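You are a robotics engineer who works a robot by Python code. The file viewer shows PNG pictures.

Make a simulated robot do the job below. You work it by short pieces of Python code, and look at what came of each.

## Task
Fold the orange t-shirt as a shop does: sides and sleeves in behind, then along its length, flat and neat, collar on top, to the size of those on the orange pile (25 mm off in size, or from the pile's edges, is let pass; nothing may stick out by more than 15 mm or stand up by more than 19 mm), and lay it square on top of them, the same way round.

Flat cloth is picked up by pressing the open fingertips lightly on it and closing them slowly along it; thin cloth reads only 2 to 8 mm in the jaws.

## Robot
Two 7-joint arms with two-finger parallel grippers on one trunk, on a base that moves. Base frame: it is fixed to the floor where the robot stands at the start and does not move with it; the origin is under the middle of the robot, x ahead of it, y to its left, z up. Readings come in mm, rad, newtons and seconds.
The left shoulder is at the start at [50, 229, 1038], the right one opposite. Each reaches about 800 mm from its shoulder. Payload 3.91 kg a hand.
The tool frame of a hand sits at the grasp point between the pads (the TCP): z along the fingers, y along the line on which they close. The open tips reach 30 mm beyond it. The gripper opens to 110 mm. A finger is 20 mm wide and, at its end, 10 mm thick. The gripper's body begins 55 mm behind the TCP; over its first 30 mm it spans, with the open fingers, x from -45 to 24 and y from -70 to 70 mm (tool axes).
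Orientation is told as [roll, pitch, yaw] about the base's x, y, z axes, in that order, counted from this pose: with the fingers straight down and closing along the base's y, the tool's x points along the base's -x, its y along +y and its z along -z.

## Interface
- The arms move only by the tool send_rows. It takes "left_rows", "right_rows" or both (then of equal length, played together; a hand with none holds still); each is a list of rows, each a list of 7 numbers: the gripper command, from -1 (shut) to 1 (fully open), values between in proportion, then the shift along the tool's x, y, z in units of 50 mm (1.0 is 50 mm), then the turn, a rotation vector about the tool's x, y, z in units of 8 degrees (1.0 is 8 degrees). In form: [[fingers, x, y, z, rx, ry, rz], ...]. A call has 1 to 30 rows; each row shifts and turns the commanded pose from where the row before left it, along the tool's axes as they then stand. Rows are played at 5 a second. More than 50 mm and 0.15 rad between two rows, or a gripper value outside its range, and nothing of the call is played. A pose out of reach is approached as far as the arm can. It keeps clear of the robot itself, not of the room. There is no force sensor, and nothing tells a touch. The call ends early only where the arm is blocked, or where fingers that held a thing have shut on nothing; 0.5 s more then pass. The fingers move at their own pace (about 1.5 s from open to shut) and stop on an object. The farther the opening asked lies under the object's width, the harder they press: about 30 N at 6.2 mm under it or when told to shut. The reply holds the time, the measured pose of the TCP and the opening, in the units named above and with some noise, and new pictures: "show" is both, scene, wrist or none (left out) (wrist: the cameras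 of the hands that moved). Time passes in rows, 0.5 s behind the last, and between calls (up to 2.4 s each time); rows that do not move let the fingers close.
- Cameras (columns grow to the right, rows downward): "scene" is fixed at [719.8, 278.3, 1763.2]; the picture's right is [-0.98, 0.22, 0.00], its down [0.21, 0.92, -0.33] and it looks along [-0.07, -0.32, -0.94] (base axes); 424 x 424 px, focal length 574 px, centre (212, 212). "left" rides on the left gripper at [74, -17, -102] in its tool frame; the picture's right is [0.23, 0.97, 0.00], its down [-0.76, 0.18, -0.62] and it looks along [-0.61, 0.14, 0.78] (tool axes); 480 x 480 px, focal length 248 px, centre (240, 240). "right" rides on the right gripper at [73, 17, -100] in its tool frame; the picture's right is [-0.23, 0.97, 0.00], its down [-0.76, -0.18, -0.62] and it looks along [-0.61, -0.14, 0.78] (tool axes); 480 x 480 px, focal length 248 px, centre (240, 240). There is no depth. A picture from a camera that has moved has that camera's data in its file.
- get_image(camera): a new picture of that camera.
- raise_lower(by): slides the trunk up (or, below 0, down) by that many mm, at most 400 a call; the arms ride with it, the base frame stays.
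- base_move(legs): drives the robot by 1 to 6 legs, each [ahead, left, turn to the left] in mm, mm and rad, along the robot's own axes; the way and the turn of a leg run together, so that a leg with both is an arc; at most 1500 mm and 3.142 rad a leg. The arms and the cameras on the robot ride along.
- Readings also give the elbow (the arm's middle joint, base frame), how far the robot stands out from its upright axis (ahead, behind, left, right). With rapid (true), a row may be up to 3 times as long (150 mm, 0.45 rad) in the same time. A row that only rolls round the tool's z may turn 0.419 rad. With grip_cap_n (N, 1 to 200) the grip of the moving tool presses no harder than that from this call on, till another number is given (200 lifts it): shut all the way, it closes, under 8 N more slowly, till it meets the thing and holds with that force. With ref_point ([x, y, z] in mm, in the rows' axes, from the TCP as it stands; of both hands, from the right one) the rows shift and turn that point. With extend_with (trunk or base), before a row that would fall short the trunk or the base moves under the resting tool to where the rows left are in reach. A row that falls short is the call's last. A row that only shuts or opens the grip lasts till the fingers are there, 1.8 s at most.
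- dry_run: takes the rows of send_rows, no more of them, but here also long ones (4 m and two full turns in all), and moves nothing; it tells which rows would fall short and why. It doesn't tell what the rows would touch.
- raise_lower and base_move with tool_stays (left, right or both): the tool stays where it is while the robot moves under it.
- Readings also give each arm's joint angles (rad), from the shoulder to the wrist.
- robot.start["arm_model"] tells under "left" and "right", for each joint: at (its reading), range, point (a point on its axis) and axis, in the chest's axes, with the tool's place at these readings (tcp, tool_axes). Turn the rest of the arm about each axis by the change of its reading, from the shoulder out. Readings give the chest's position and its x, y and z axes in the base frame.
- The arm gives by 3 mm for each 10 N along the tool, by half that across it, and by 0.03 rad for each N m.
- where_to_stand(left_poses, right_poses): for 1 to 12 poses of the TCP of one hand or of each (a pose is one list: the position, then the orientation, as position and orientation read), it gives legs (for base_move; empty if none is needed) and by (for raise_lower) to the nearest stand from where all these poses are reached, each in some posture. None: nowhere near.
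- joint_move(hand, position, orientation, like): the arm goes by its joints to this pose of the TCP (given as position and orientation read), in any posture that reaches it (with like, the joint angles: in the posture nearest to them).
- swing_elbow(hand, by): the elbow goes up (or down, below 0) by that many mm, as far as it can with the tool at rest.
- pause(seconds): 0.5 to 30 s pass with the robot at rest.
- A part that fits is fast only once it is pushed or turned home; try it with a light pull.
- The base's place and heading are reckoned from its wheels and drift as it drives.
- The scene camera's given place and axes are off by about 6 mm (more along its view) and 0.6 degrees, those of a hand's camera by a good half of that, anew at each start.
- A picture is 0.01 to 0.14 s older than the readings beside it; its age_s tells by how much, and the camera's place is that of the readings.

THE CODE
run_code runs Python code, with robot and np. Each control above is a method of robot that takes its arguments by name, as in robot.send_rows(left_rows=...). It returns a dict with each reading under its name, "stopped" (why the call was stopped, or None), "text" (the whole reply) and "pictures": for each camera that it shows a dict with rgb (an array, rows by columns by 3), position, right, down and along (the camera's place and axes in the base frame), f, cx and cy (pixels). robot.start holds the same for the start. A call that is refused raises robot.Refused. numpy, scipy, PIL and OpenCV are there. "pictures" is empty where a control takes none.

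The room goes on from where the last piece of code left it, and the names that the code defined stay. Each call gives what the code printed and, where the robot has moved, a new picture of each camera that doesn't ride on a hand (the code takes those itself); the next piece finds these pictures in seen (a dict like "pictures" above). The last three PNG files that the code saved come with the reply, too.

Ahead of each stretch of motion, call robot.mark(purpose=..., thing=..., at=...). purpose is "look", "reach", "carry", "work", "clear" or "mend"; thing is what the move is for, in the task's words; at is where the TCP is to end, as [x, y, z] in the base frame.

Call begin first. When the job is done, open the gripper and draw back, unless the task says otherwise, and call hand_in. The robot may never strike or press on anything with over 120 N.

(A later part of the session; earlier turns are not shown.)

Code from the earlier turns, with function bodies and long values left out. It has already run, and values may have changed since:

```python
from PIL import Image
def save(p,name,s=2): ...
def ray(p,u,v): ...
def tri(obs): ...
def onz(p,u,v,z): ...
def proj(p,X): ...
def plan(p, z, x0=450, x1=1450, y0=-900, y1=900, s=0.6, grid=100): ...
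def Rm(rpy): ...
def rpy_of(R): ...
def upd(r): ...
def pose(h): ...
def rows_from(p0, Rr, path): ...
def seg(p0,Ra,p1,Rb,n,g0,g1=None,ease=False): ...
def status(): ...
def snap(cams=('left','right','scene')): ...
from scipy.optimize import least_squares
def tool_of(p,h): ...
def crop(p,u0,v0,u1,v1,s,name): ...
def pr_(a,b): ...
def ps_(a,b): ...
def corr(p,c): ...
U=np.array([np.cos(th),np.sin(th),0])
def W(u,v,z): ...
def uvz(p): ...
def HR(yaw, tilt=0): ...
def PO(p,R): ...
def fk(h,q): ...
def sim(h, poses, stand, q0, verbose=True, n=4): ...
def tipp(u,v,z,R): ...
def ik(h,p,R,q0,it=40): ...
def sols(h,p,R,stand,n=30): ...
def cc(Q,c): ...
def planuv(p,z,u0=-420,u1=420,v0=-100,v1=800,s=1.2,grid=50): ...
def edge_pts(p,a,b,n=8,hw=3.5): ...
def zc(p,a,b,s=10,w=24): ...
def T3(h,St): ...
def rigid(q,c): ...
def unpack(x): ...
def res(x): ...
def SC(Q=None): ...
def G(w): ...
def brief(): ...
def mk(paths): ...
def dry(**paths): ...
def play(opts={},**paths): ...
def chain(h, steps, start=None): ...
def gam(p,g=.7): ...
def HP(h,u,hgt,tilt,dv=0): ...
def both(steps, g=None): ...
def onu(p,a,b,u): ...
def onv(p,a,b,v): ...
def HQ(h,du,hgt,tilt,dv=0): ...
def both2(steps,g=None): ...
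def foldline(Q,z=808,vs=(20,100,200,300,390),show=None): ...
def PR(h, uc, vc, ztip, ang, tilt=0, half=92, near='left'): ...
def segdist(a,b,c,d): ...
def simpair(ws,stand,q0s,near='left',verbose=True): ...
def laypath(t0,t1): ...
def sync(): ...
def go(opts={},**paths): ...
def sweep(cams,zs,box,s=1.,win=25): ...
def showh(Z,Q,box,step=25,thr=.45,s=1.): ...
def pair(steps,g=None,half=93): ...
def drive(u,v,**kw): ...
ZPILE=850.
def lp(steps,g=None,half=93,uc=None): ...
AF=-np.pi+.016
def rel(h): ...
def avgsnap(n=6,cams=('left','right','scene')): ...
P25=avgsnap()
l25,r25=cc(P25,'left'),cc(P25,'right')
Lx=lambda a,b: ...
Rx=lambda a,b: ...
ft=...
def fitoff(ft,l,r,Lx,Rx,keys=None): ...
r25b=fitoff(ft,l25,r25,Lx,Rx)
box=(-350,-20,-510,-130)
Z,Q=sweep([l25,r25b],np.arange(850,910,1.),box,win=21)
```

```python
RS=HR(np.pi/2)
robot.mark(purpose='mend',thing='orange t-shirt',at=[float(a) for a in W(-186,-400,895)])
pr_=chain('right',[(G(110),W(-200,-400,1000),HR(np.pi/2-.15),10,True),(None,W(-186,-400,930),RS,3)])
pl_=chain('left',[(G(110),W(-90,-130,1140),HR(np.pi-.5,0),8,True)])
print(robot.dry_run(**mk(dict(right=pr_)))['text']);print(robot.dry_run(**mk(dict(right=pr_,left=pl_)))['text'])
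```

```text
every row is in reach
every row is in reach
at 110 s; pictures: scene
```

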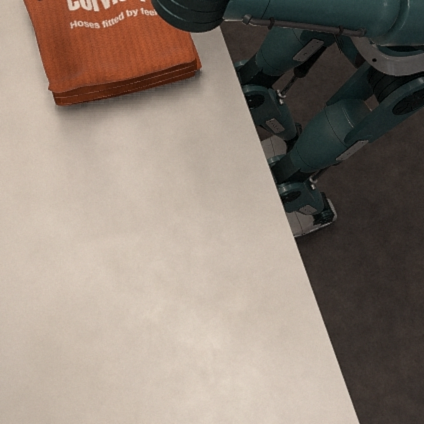

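```python
pr_=chain('right',[(G(110),W(-200,-400,1010),HR(np.pi/2-.12),11,True),(None,W(-186,-400,960),RS,2)])
if go(right=pr_):
    P26=avgsnap(3);save(gam(P26['left'],.9),'left.png');save(gam(P26['right'],.9),'right.png')
    Image.fromarray(np.hstack([planuv(cc(P26,c),875,-400,40,-580,-80,1.5) for c in('left','right')])).save('plan.png')
```

```text
Traceback (most recent call last):
  File "code65", line 3, in <module>
    if go(right=pr_):
       ~~^^^^^^^^^^^
  File "code39", line 8, in go
    return play(opts,**paths)
  File "code19", line 16, in play
    r=upd(robot.send_rows(show='none',**mk(paths),**opts))
          ~~~~~~~~~~~~~~~^^^^^^^^^^^^^^^^^^^^^^^^^^^^^^^^
Refused: row 4 steps farther than a row can; nothing moved
at 110 s; pictures: scene
```

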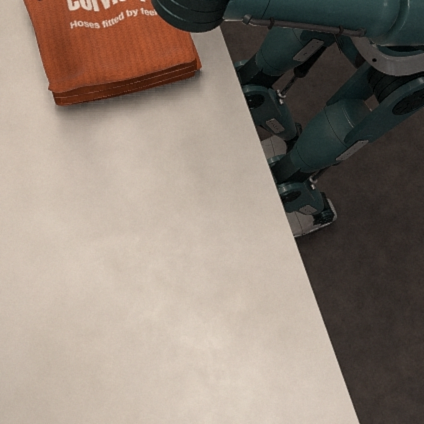

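```python
pr_=chain('right',[(G(110),W(-200,-400,1010),HR(np.pi/2-.12),11),(None,W(-186,-400,960),RS,2)])
if go(right=pr_):
    P26=avgsnap(3);save(gam(P26['left'],.9),'left.png');save(gam(P26['right'],.9),'right.png')
    Image.fromarray(np.hstack([planuv(cc(P26,c),875,-400,40,-580,-80,1.5) for c in('left','right')])).save('plan.png')
```

```text
left uvz [ -94.2 -215.  1130.3] off [ 0.8 -0.   0.3] rot off [-0.002  0.003  0.002] w 109.9 [1.883, -0.037, -1.602, 0.932, 1.852, -1.721, -2.14]
right uvz [-186.  -400.   960.1] off [-0.   0.   0.1] rot off [-0.002 -0.     0.   ] w 109.9 [1.543, 0.922, -1.618, 1.911, 1.531, -1.511, -0.595]
t 112.8 chest [310.0, -376.3, 1175.4] stopped None
at 113 s; pictures: scene, left.png, right.png, plan.png
```

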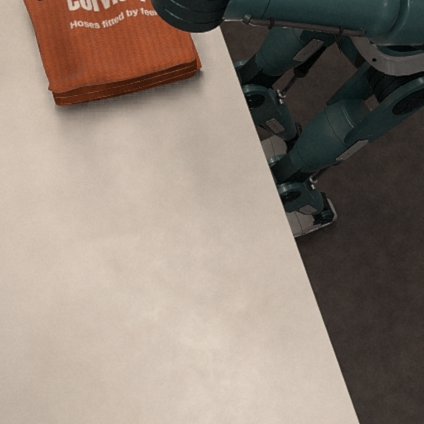

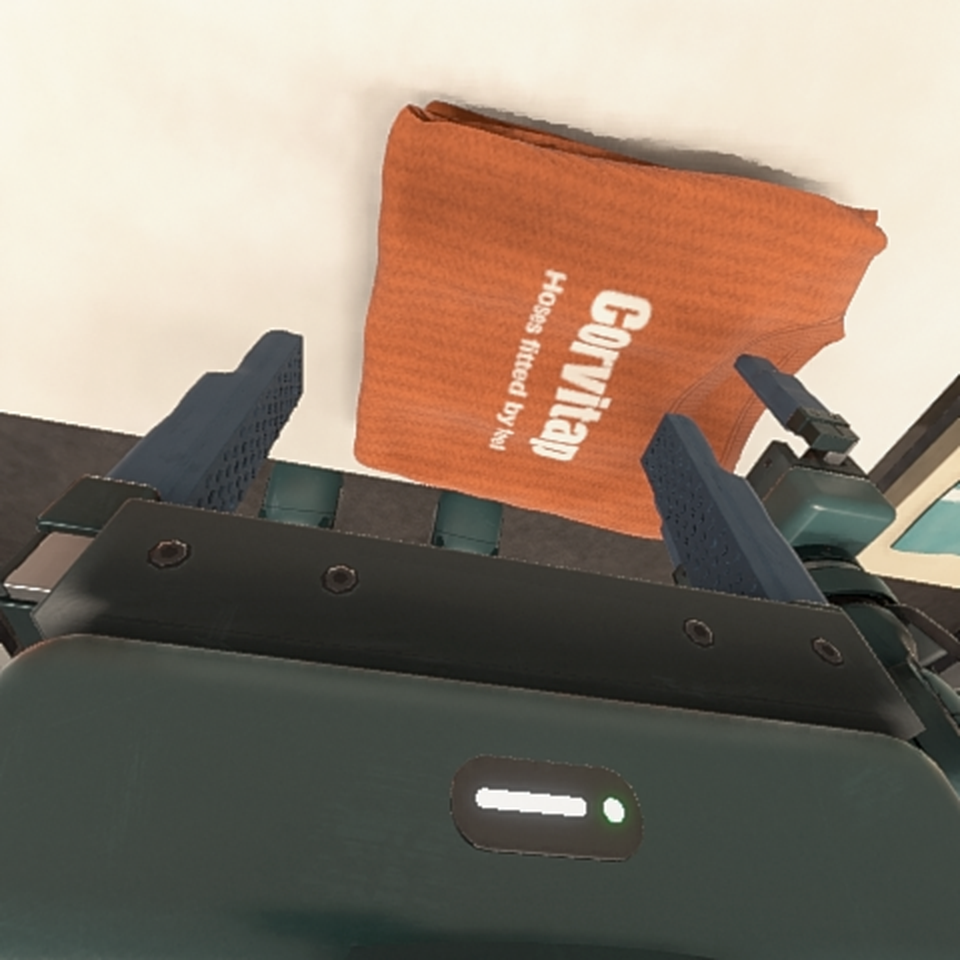

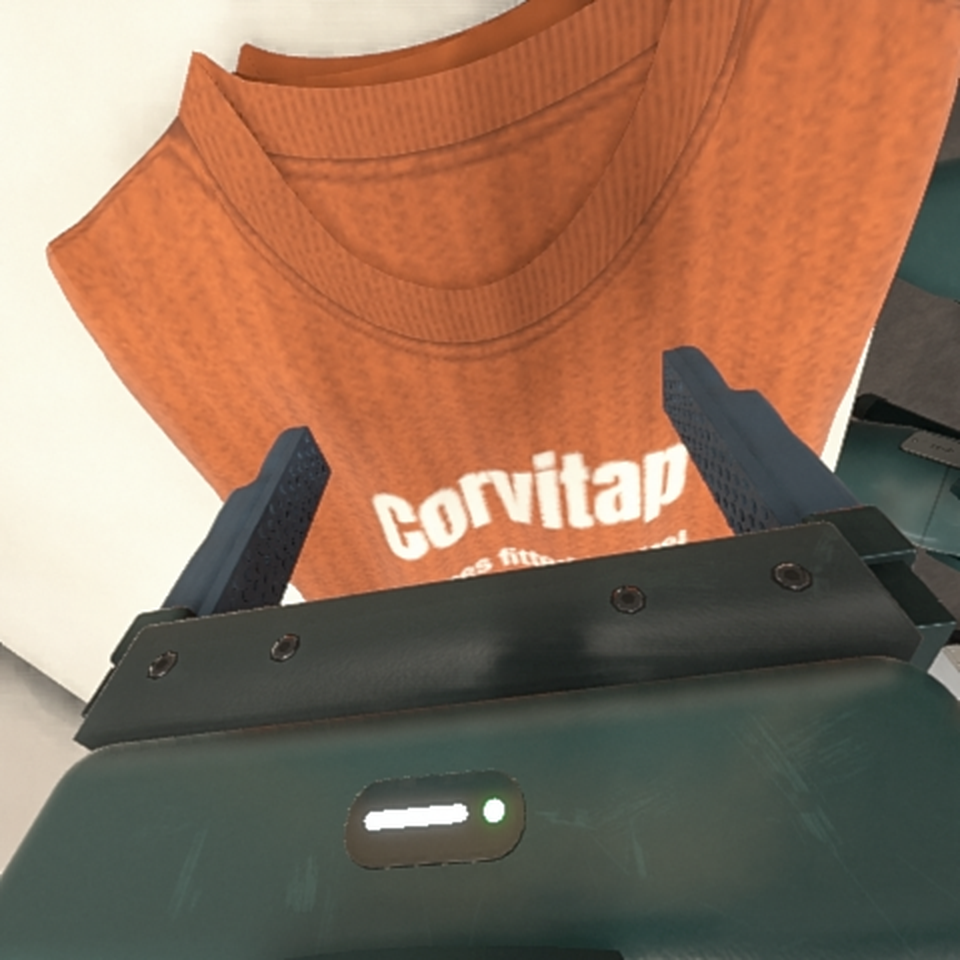

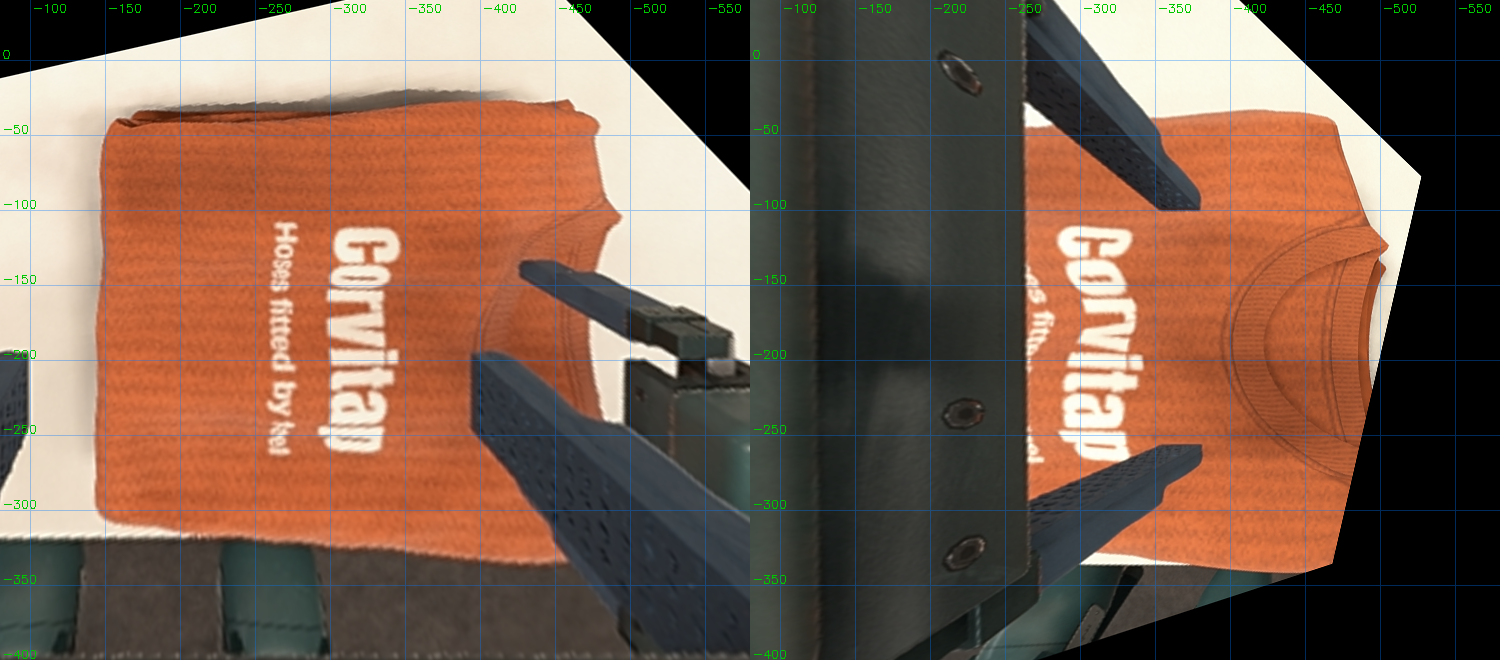

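```python
if go(right=chain('right',[(None,W(-186,-398,912),RS,2),(None,W(-186,-398,893),RS,4)])):
    P27=avgsnap(2);save(gam(P27['left'],.9),'left.png');save(gam(P27['right'],.9),'right.png')
```

```text
left uvz [ -94.7 -214.9 1130.6] off [0.3 0.1 0.6] rot off [-0.002  0.002  0.002] w 109.9 [1.881, -0.037, -1.602, 0.934, 1.85, -1.721, -2.14]
right uvz [-185.9 -398.2  896.6] off [ 0.1 -0.2  3.6] rot off [ 0.     0.    -0.002] w 109.9 [1.442, 0.895, -1.698, 1.868, 1.424, -1.379, -0.59]
t 114.3 chest [309.5, -376.1, 1176.2] stopped None
at 115 s; pictures: scene, left.png, right.png
```

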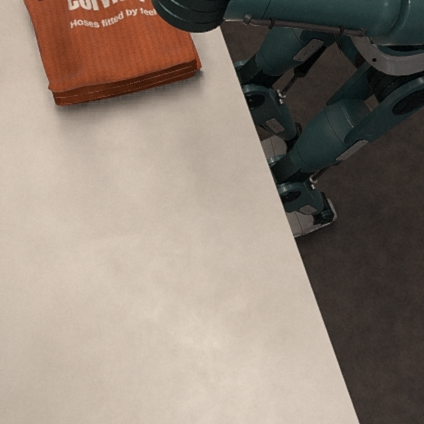

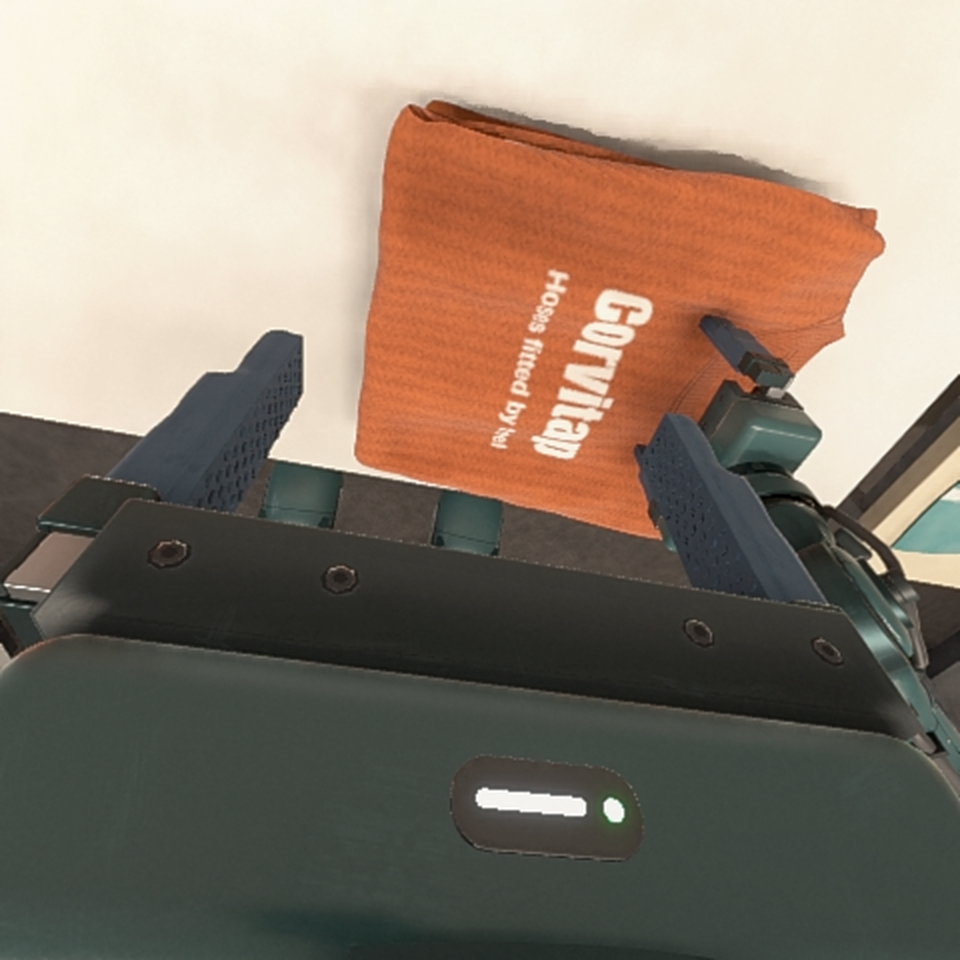

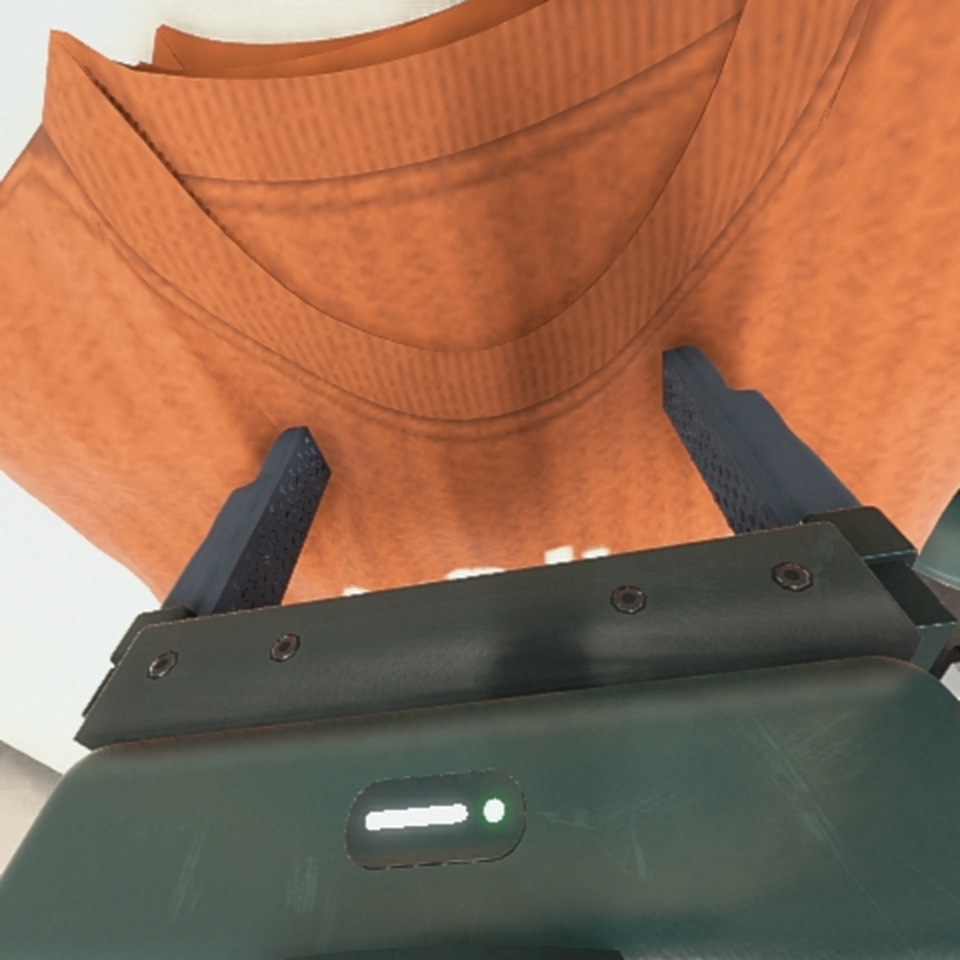

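```python
if go(right=chain('right',[(None,W(-186,-398,894.3),RS,1),(G(74),W(-180,-398,894.3),RS,9),(None,None,None,1)])):
    P28=avgsnap(2);save(gam(P28['left'],.9),'left.png');save(gam(P28['right'],.9),'right.png')
    Image.fromarray(np.hstack([planuv(cc(Q,'left'),875,-400,40,-580,-80,1.5) for Q in(P27,P28)])).save('plan.png')
```

```text
left uvz [ -94.6 -214.8 1130.5] off [0.4 0.2 0.5] rot off [-0.002  0.002  0.002] w 109.9 [1.881, -0.037, -1.602, 0.934, 1.85, -1.721, -2.14]
right uvz [-180.5 -397.7  896.5] off [-0.5  0.3  2.2] rot off [-0.     0.004  0.002] w 72.9 [1.44, 0.883, -1.691, 1.843, 1.431, -1.381, -0.607]
t 118.2 chest [309.7, -376.0, 1176.0] stopped None
at 119 s; pictures: scene, left.png, right.png, plan.png
```

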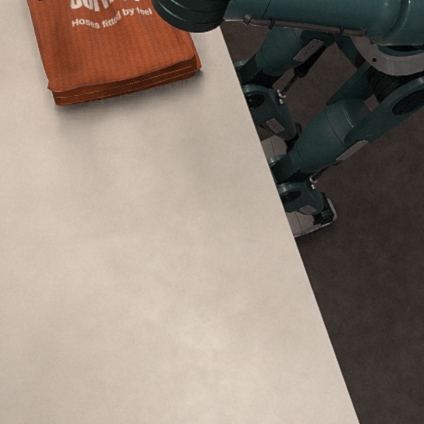

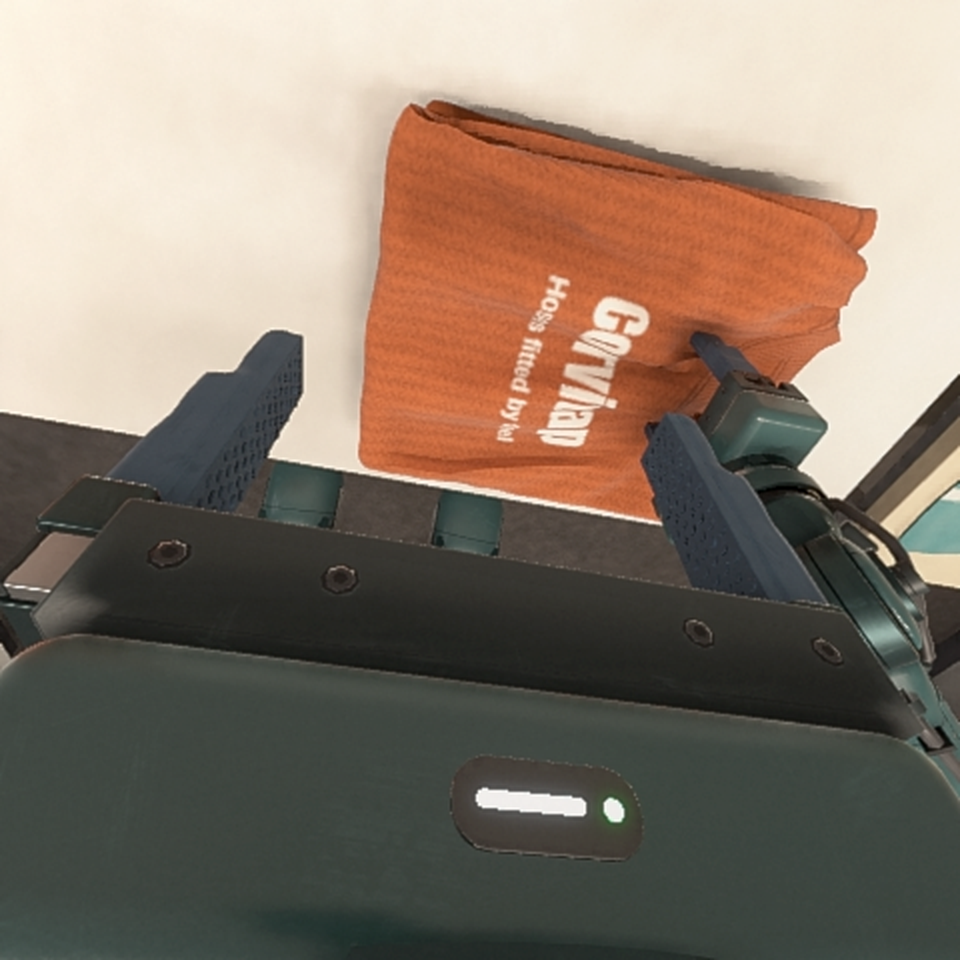

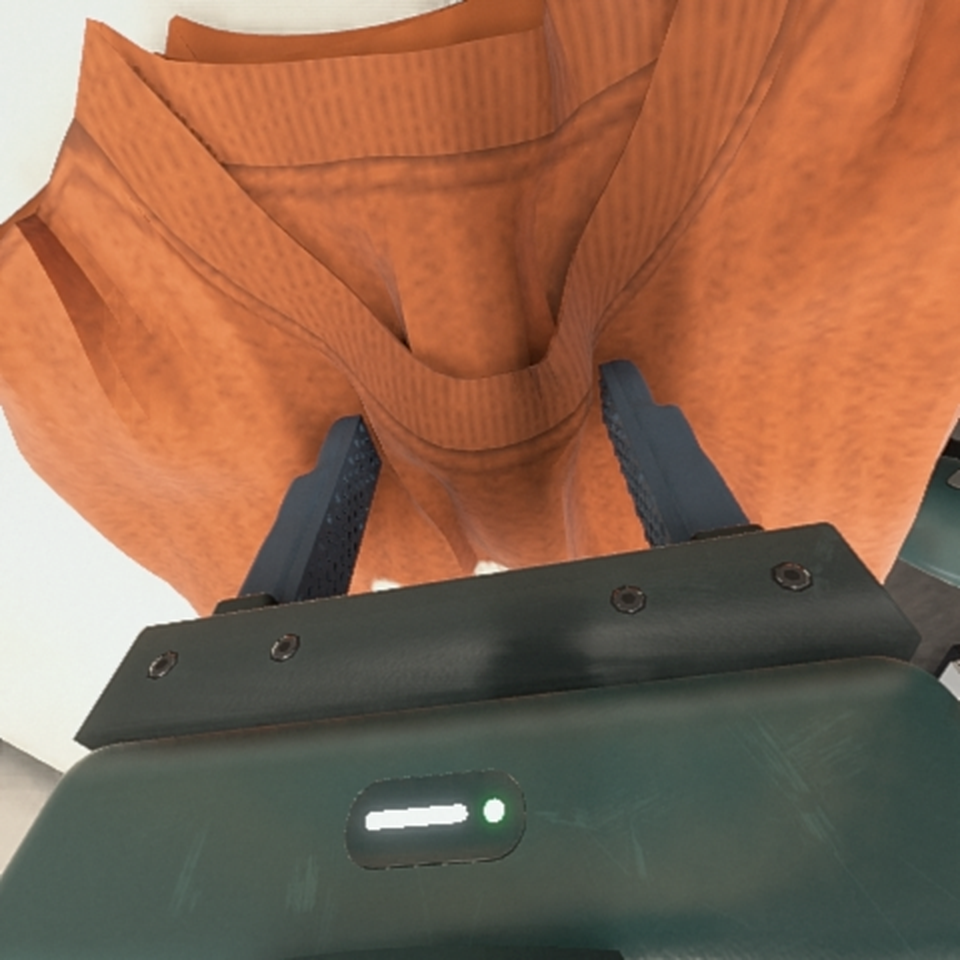

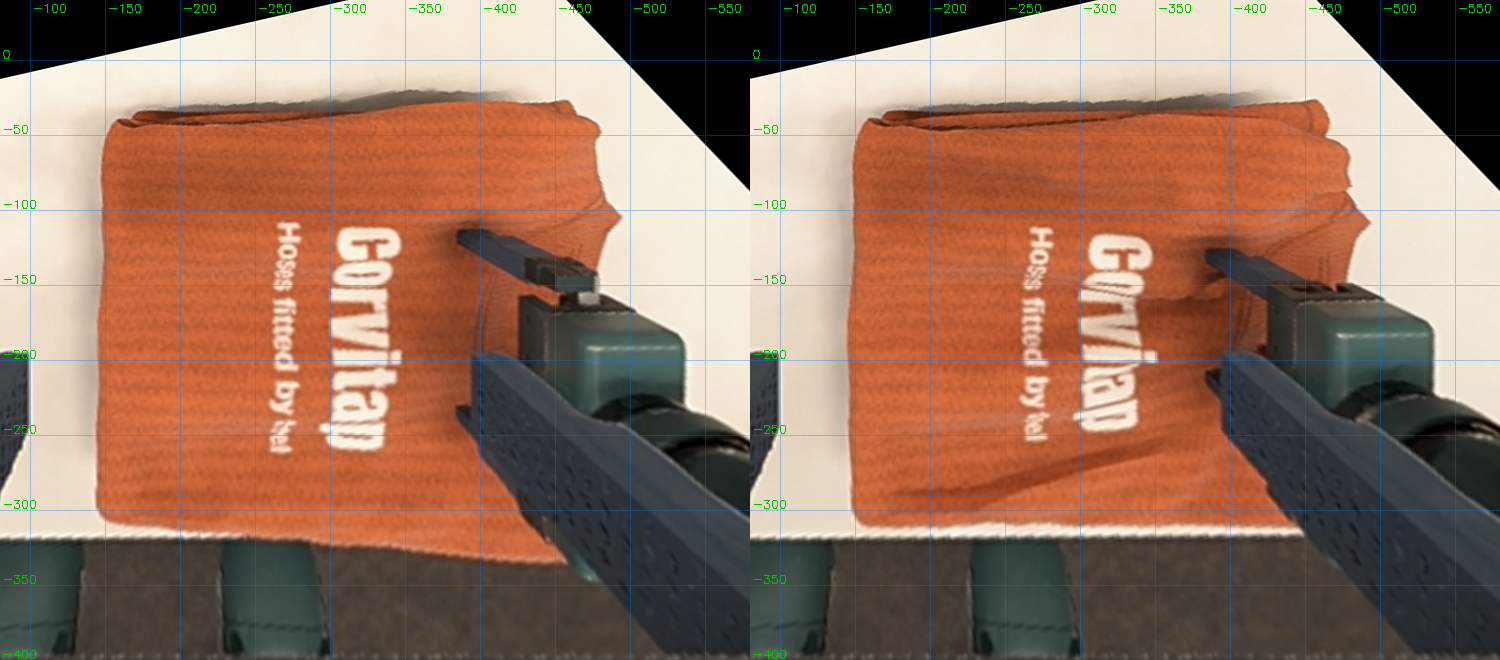

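```python
if go(right=chain('right',[(None,W(-180,-398,904),RS,2),(G(84),W(-180,-402,945),RS,2),(G(110),W(-180,-440,1040),RS,4,True)])):
    P29=avgsnap(4);save(gam(P29['left'],.9),'left.png');save(gam(P29['right'],.9),'right.png')
    Image.fromarray(np.hstack([planuv(cc(P29,c),875,-400,40,-580,-80,1.5) for c in('left','right')])).save('plan.png')
```

```text
left uvz [ -94.2 -215.  1130.2] off [ 0.8 -0.   0.2] rot off [-0.002  0.003  0.002] w 109.9 [1.88, -0.037, -1.604, 0.935, 1.85, -1.719, -2.138]
right uvz [-180.6 -440.8 1040.9] off [-0.6 -0.8  0.9] rot off [ 0.003 -0.002  0.001] w 109.9 [1.681, 1.007, -1.536, 1.868, 1.667, -1.672, -0.721]
t 121.4 chest [310.4, -376.1, 1177.1] stopped None
at 121 s; pictures: scene, left.png, right.png, plan.png
```

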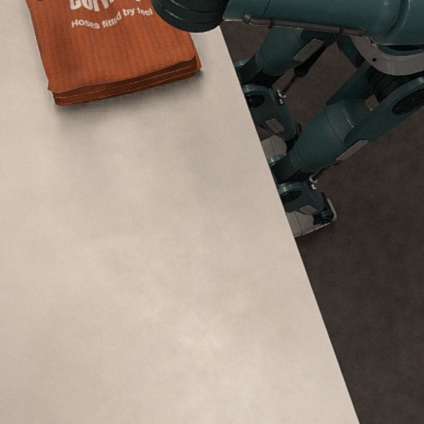

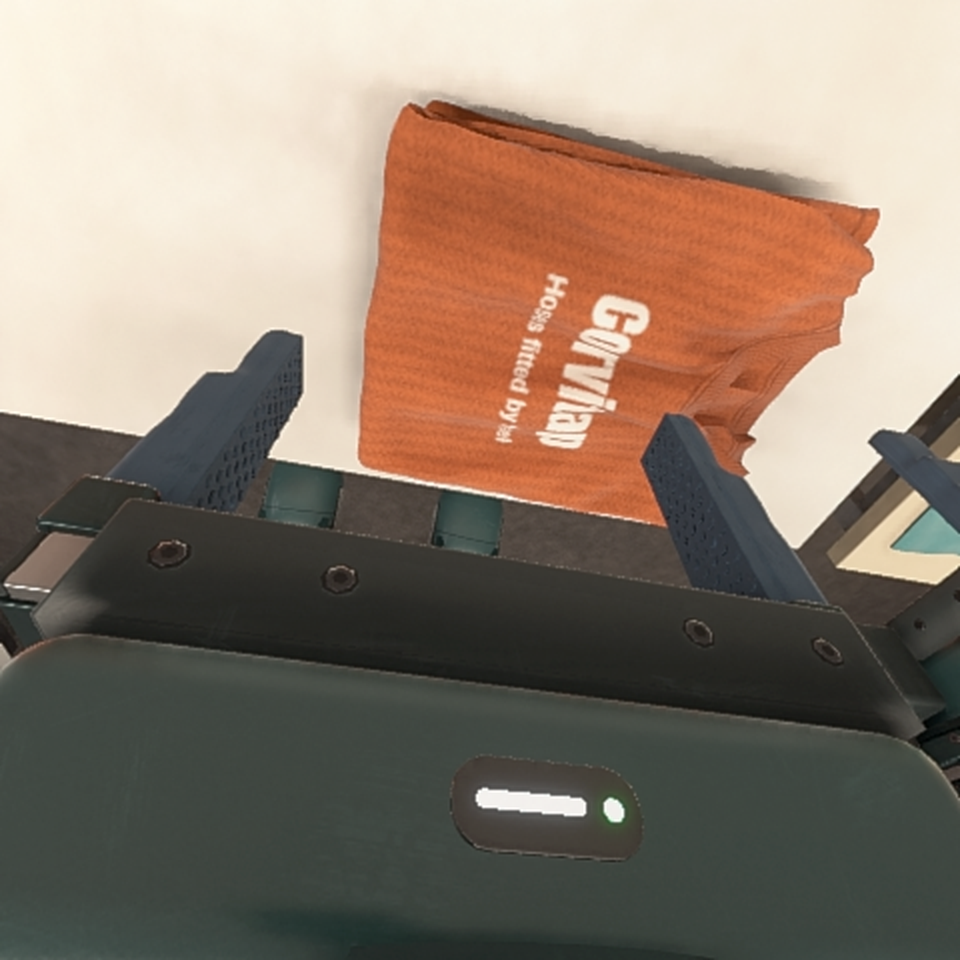

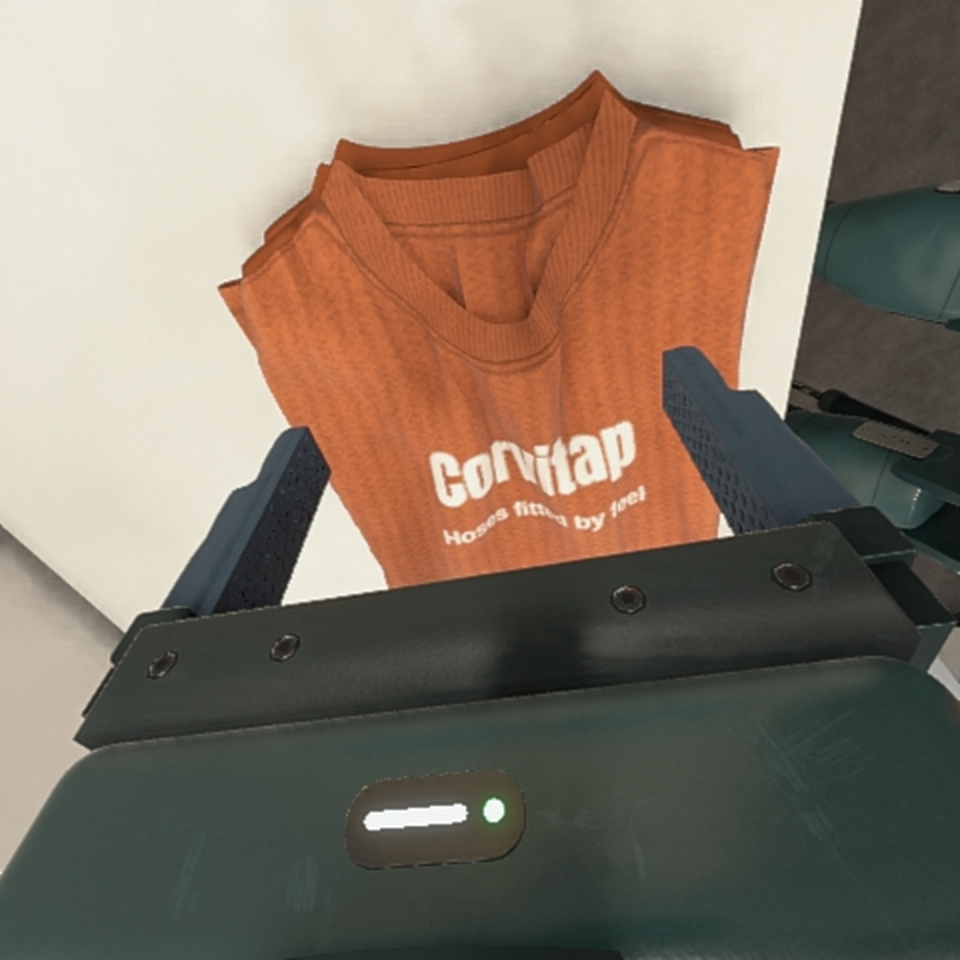

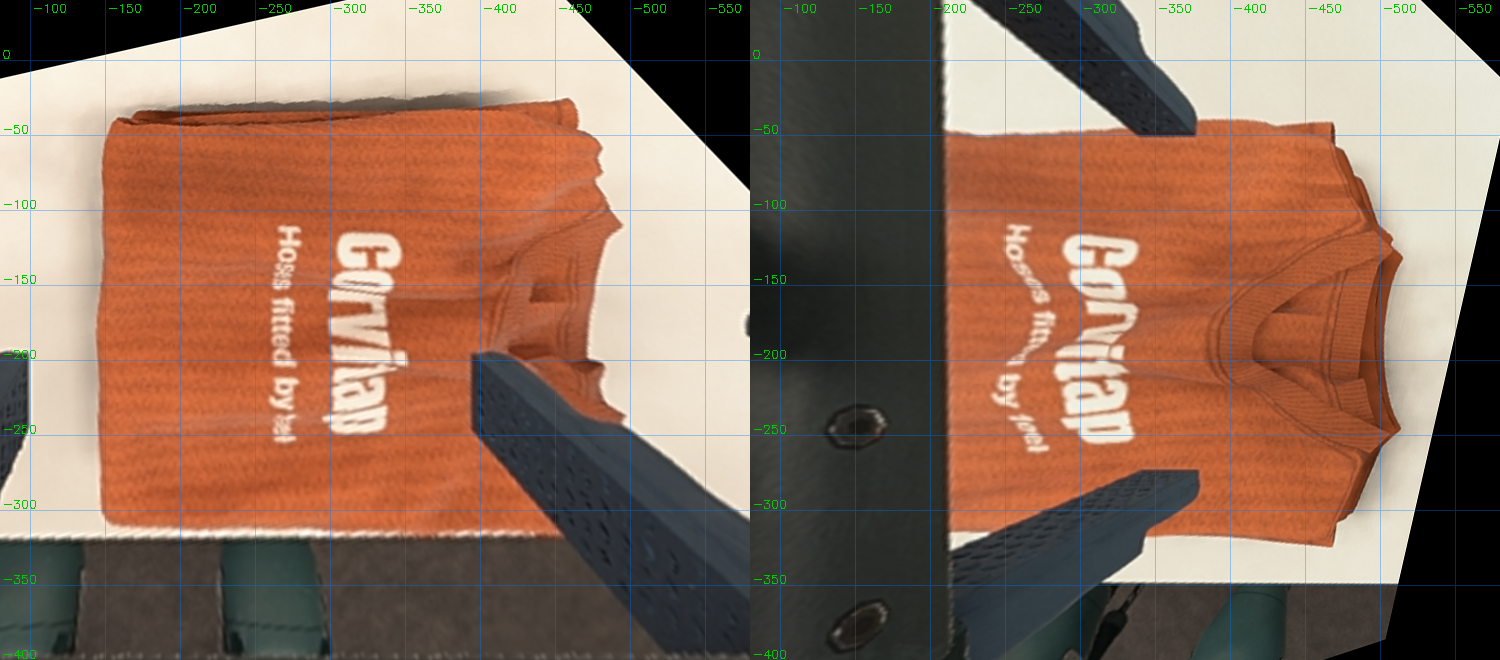

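```python
crop(gam(P29['left'],.9),240,110,400,250,7,'left.png');crop(gam(P29['right'],.9),190,50,350,290,5,'right.png')
```

```text
at 121 s; pictures: left.png, right.png
```

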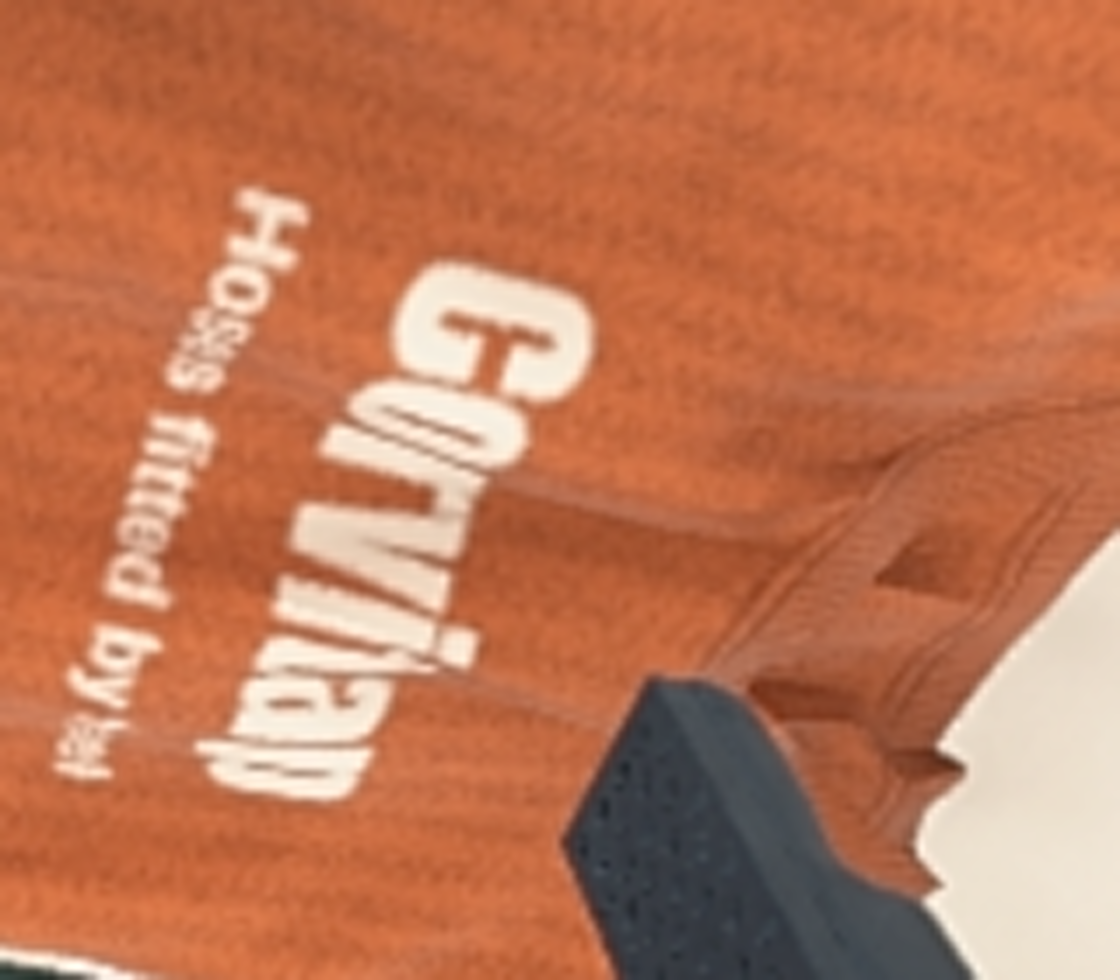

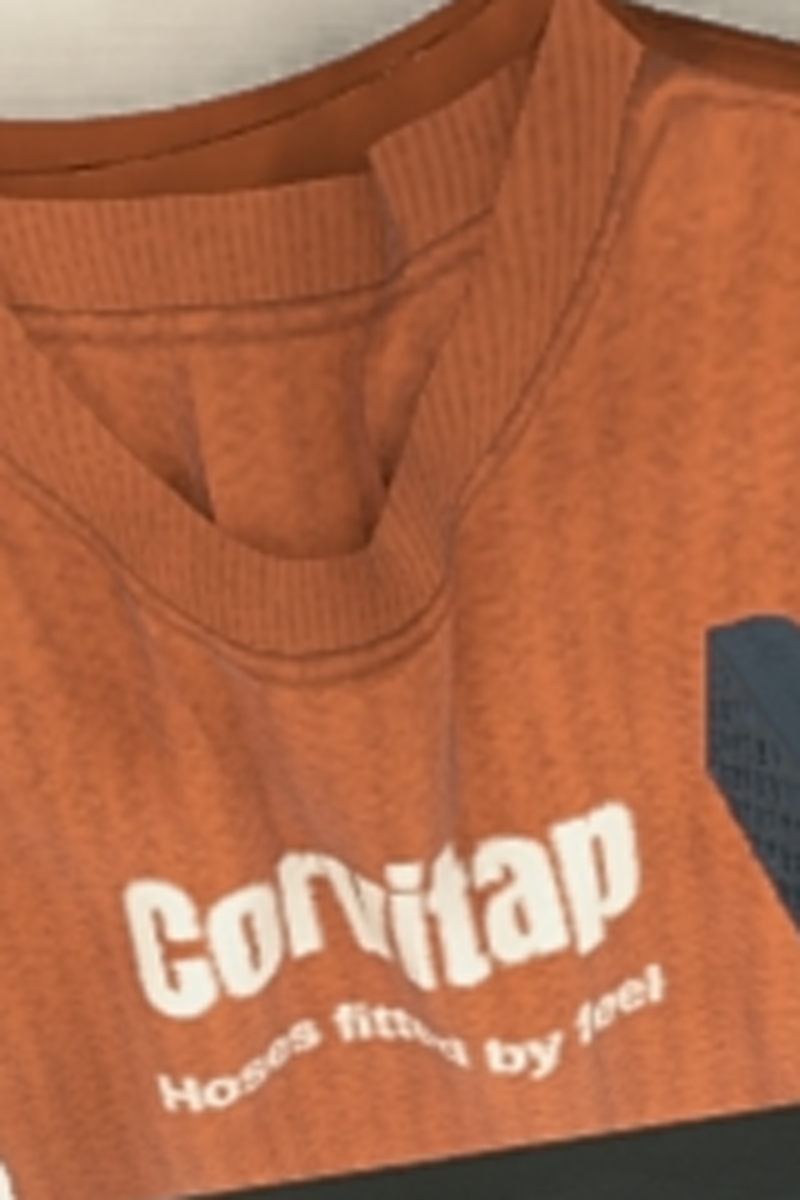

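```python
l29,r29=cc(P29,'left'),cc(P29,'right')
Lx=lambda a,b:(240+a/7,110+b/7);Rx=lambda a,b:(190+a/5,50+b/5)
ft={'H bot':((236,196),(172,1114)),'H top':((308,212),(162,1077)),'l bot':((55,766),(661,999)),'l top':((110,773),(659,965)),'i dot':((462,646),(408,880)),'p desc':((196,745),(590,952)),'y desc':((68,677),(533,1075)),
'f top':((215,432),(352,1003)),'r bot':((322,442),(308,955)),'v bot':((293,527),(372,952)),'i bot':((274,596),(405,985)),'back tuck':((965,770),(368,148)),'near tip':((942,888),(570,-95))}
ft2=dict(ft);
r29b=fitoff(ft,l29,r29,Lx,Rx)
for k,(a,b) in ft.items():
    x,e=tri([(l29,*Lx(*a)),(r29b,*Rx(*b))]);x0,e0=tri([(l29,*Lx(*a)),(r29,*Rx(*b))]);print(k,uvz(x).round(0),e,'raw',uvz(x0).round(0),e0)
for k,a,b in[('hem corner',(879,209),(218,286)),('far tip',(840,343),(335,160))]:
    x,e=tri([(l29,a[0]/2,a[1]/2),(r29b,b[0]/2,b[1]/2)]);print(k,uvz(x).round(0),e)
box=(-340,-20,-510,-230)
Z,Q=sweep([l29,r29b],np.arange(850,915,1.),box,win=17);showh(Z,Q,box,step=15,thr=.55)
```

```text
H bot [-110. -263.  886.] [0.1, 0.1] raw [-112. -262.  885.] [2.4, 2.4]
H top [-110. -278.  884.] [0.3, 0.3] raw [-113. -277.  884.] [2.8, 2.8]
l bot [-256. -264.  870.] [0.3, 0.3] raw [-259. -263.  870.] [2.8, 2.8]
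l top [-256. -278.  871.] [0.8, 0.8] raw [-259. -277.  870.] [3.2, 3.2]
i dot [-190. -340.  894.] [1.3, 1.3] raw [-193. -339.  894.] [3.6, 3.6]
p desc [-236. -294.  880.] [0.0, 0.0] raw [-239. -293.  880.] [2.4, 2.4]
y desc [-218. -258.  889.] [1.7, 1.7] raw [-221. -257.  888.] [0.7, 0.7]
f top [-166. -277.  864.] [1.7, 1.7] raw [-169. -277.  864.] [4.1, 4.1]
r bot [-160. -301.  869.] [0.4, 0.4] raw [-162. -300.  869.] [2.0, 2.0]
v bot [-178. -300.  872.] [1.0, 1.0] raw [-181. -300.  872.] [1.5, 1.5]
i bot [-187. -298.  887.] [2.4, 2.4] raw [-190. -297.  887.] [0.0, 0.0]
back tuck [-208. -489.  866.] [0.4, 0.4] raw [-211. -489.  865.] [2.6, 2.6]
near tip [-251. -516.  853.] [0.3, 0.3] raw [-253. -516.  852.] [1.9, 1.9]
hem corner [ -27. -469.  860.] [2.0, 2.0]
far tip [-116. -510.  856.] [1.3, 1.3]
   v -240 -255 -270 -285 -300 -315 -330 -345 -360 -375 -390 -405 -420 -435 -450 -465 -480 -495
 -30  850  850  850  850  851    .    .    .    .  855  855  863  861  859  859  887  868    .
 -45  865    .  860  858  856    .    .  859  855  855    .    .    .    .  873  868  880  866
 -60  856  902    .  904  857  882  881    .    .  855  874  895    .  881  855  871    .  869
 -75  853    .  881  881  881  856  854    .  876  876  875  898  899    .  856  855  858    .
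 -90  877  876  897  874  874  896  872  871  893  874  850  898  882    .    .    .    .  855
-105  884  885  885  884  883  880  876  890  913  879  876  878  854  875    .  867    .  856
-120  886  887  887  886  886  884  882  881  879  879    .    .  853    .    .  866    .    .
-135    .    .  911    .  885  886  886  884  883  882  881    .  866  865    .    .    .    .
-150    .    .  868  904  868    .    .    .    .  891  883  880    .  872    .    .  874    .
-165  865  866  867  867  868  870  872  872  882  886    .    .    .  873  868    .    .    .
-180  866    .  869  869    .    .    .    .  888  892    .    .    .    .  863    .    .    .
-195    .  852    .    .  890  890    .  893  893    .    .    .    .    .  870    .  851    .
-210  887  888  889  888  886  884  880  879  875  875    .    .    .    .    .    .    .    .
-225  886  888  887  883  883  882  879  878  875  873    .    .    .    .    .    .  881    .
-240    .    .    .    .  876  875  875  876  872  871    .    .    .    .    .    .    .    .
-255  872  872  872  871  872  871  872  872  869  870    .    .    .    .    .    .    .    .
-270  873  873  870  873    .    .    .    .    .    .  877    .    .    .    .    .    .    .
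-285  879  882  902    .    .    .    .    .    .    .  875  868    .    .    .    .    .    .
-300  883    .    .    .    .    .    .    .    .  873  876  875  875    .    .    .    .    .
-315    .    .    .    .    .    .    .    .    .  869  870  869  856    .    .    .    .    .
-330    .    .    .    .    .    .    .    .    .    .  865  864  863    .  882    .    .    .
at 121 s; pictures: none, as the robot has not moved
```

```python
def stroke(un,w,v,zn,tilt):
    # near finger's inner face at u=un, its lowest edge at zn; opening w
    R=HR(np.pi/2,tilt);ax=U*np.cos(tilt)+np.array([0,0,np.sin(tilt)])
    tip=W(un,v,zn+10*np.sin(tilt))+ax*w/2
    return G(w),tip-R[:,2]*30,R
robot.mark(purpose='mend',thing='orange t-shirt',at=[float(a) for a in stroke(-222,96,-385,865.3,.08)[1]])
pth=chain('right',[(*stroke(-222,80,-385,905,.08),5,True),(*stroke(-222,80,-385,878,.08),2),(*stroke(-222,80,-385,865.3,.08),3)])
if go(right=pth):
    P30=avgsnap(2)
    go(right=chain('right',[(*stroke(-222,96,-385,865.3,.08),6),(None,None,None,1)]))
    P31=avgsnap(2);save(gam(P30['right'],.9),'right0.png');save(gam(P31['right'],.9),'right.png')
    Image.fromarray(np.hstack([planuv(cc(Q,'left'),875,-340,0,-540,-230,1.6) for Q in(P29,P30,P31)])).save('plan.png')
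```

```text
left uvz [ -94.4 -214.9 1130.4] off [0.6 0.1 0.4] rot off [-0.002  0.003  0.002] w 109.9 [1.883, -0.038, -1.602, 0.932, 1.852, -1.723, -2.14]
right uvz [-184.5 -384.9  900.2] off [0.1 0.1 1. ] rot off [-0.002  0.001  0.   ] w 80.0 [1.442, 0.888, -1.691, 1.929, 1.344, -1.356, -0.511]
t 123.6 chest [310.0, -376.3, 1175.3] stopped None
left uvz [ -94.5 -215.  1130.4] off [ 0.5 -0.   0.4] rot off [-0.002  0.002  0.002] w 109.9 [1.883, -0.038, -1.602, 0.932, 1.852, -1.723, -2.14]
right uvz [-177.2 -385.2  900.8] off [-0.6 -0.2  1. ] rot off [-0.     0.005 -0.004] w 96.4 [1.442, 0.874, -1.686, 1.895, 1.356, -1.358, -0.531]
t 125.1 chest [309.9, -376.3, 1175.3] stopped None
at 125 s; pictures: scene, right0.png, right.png, plan.png
```

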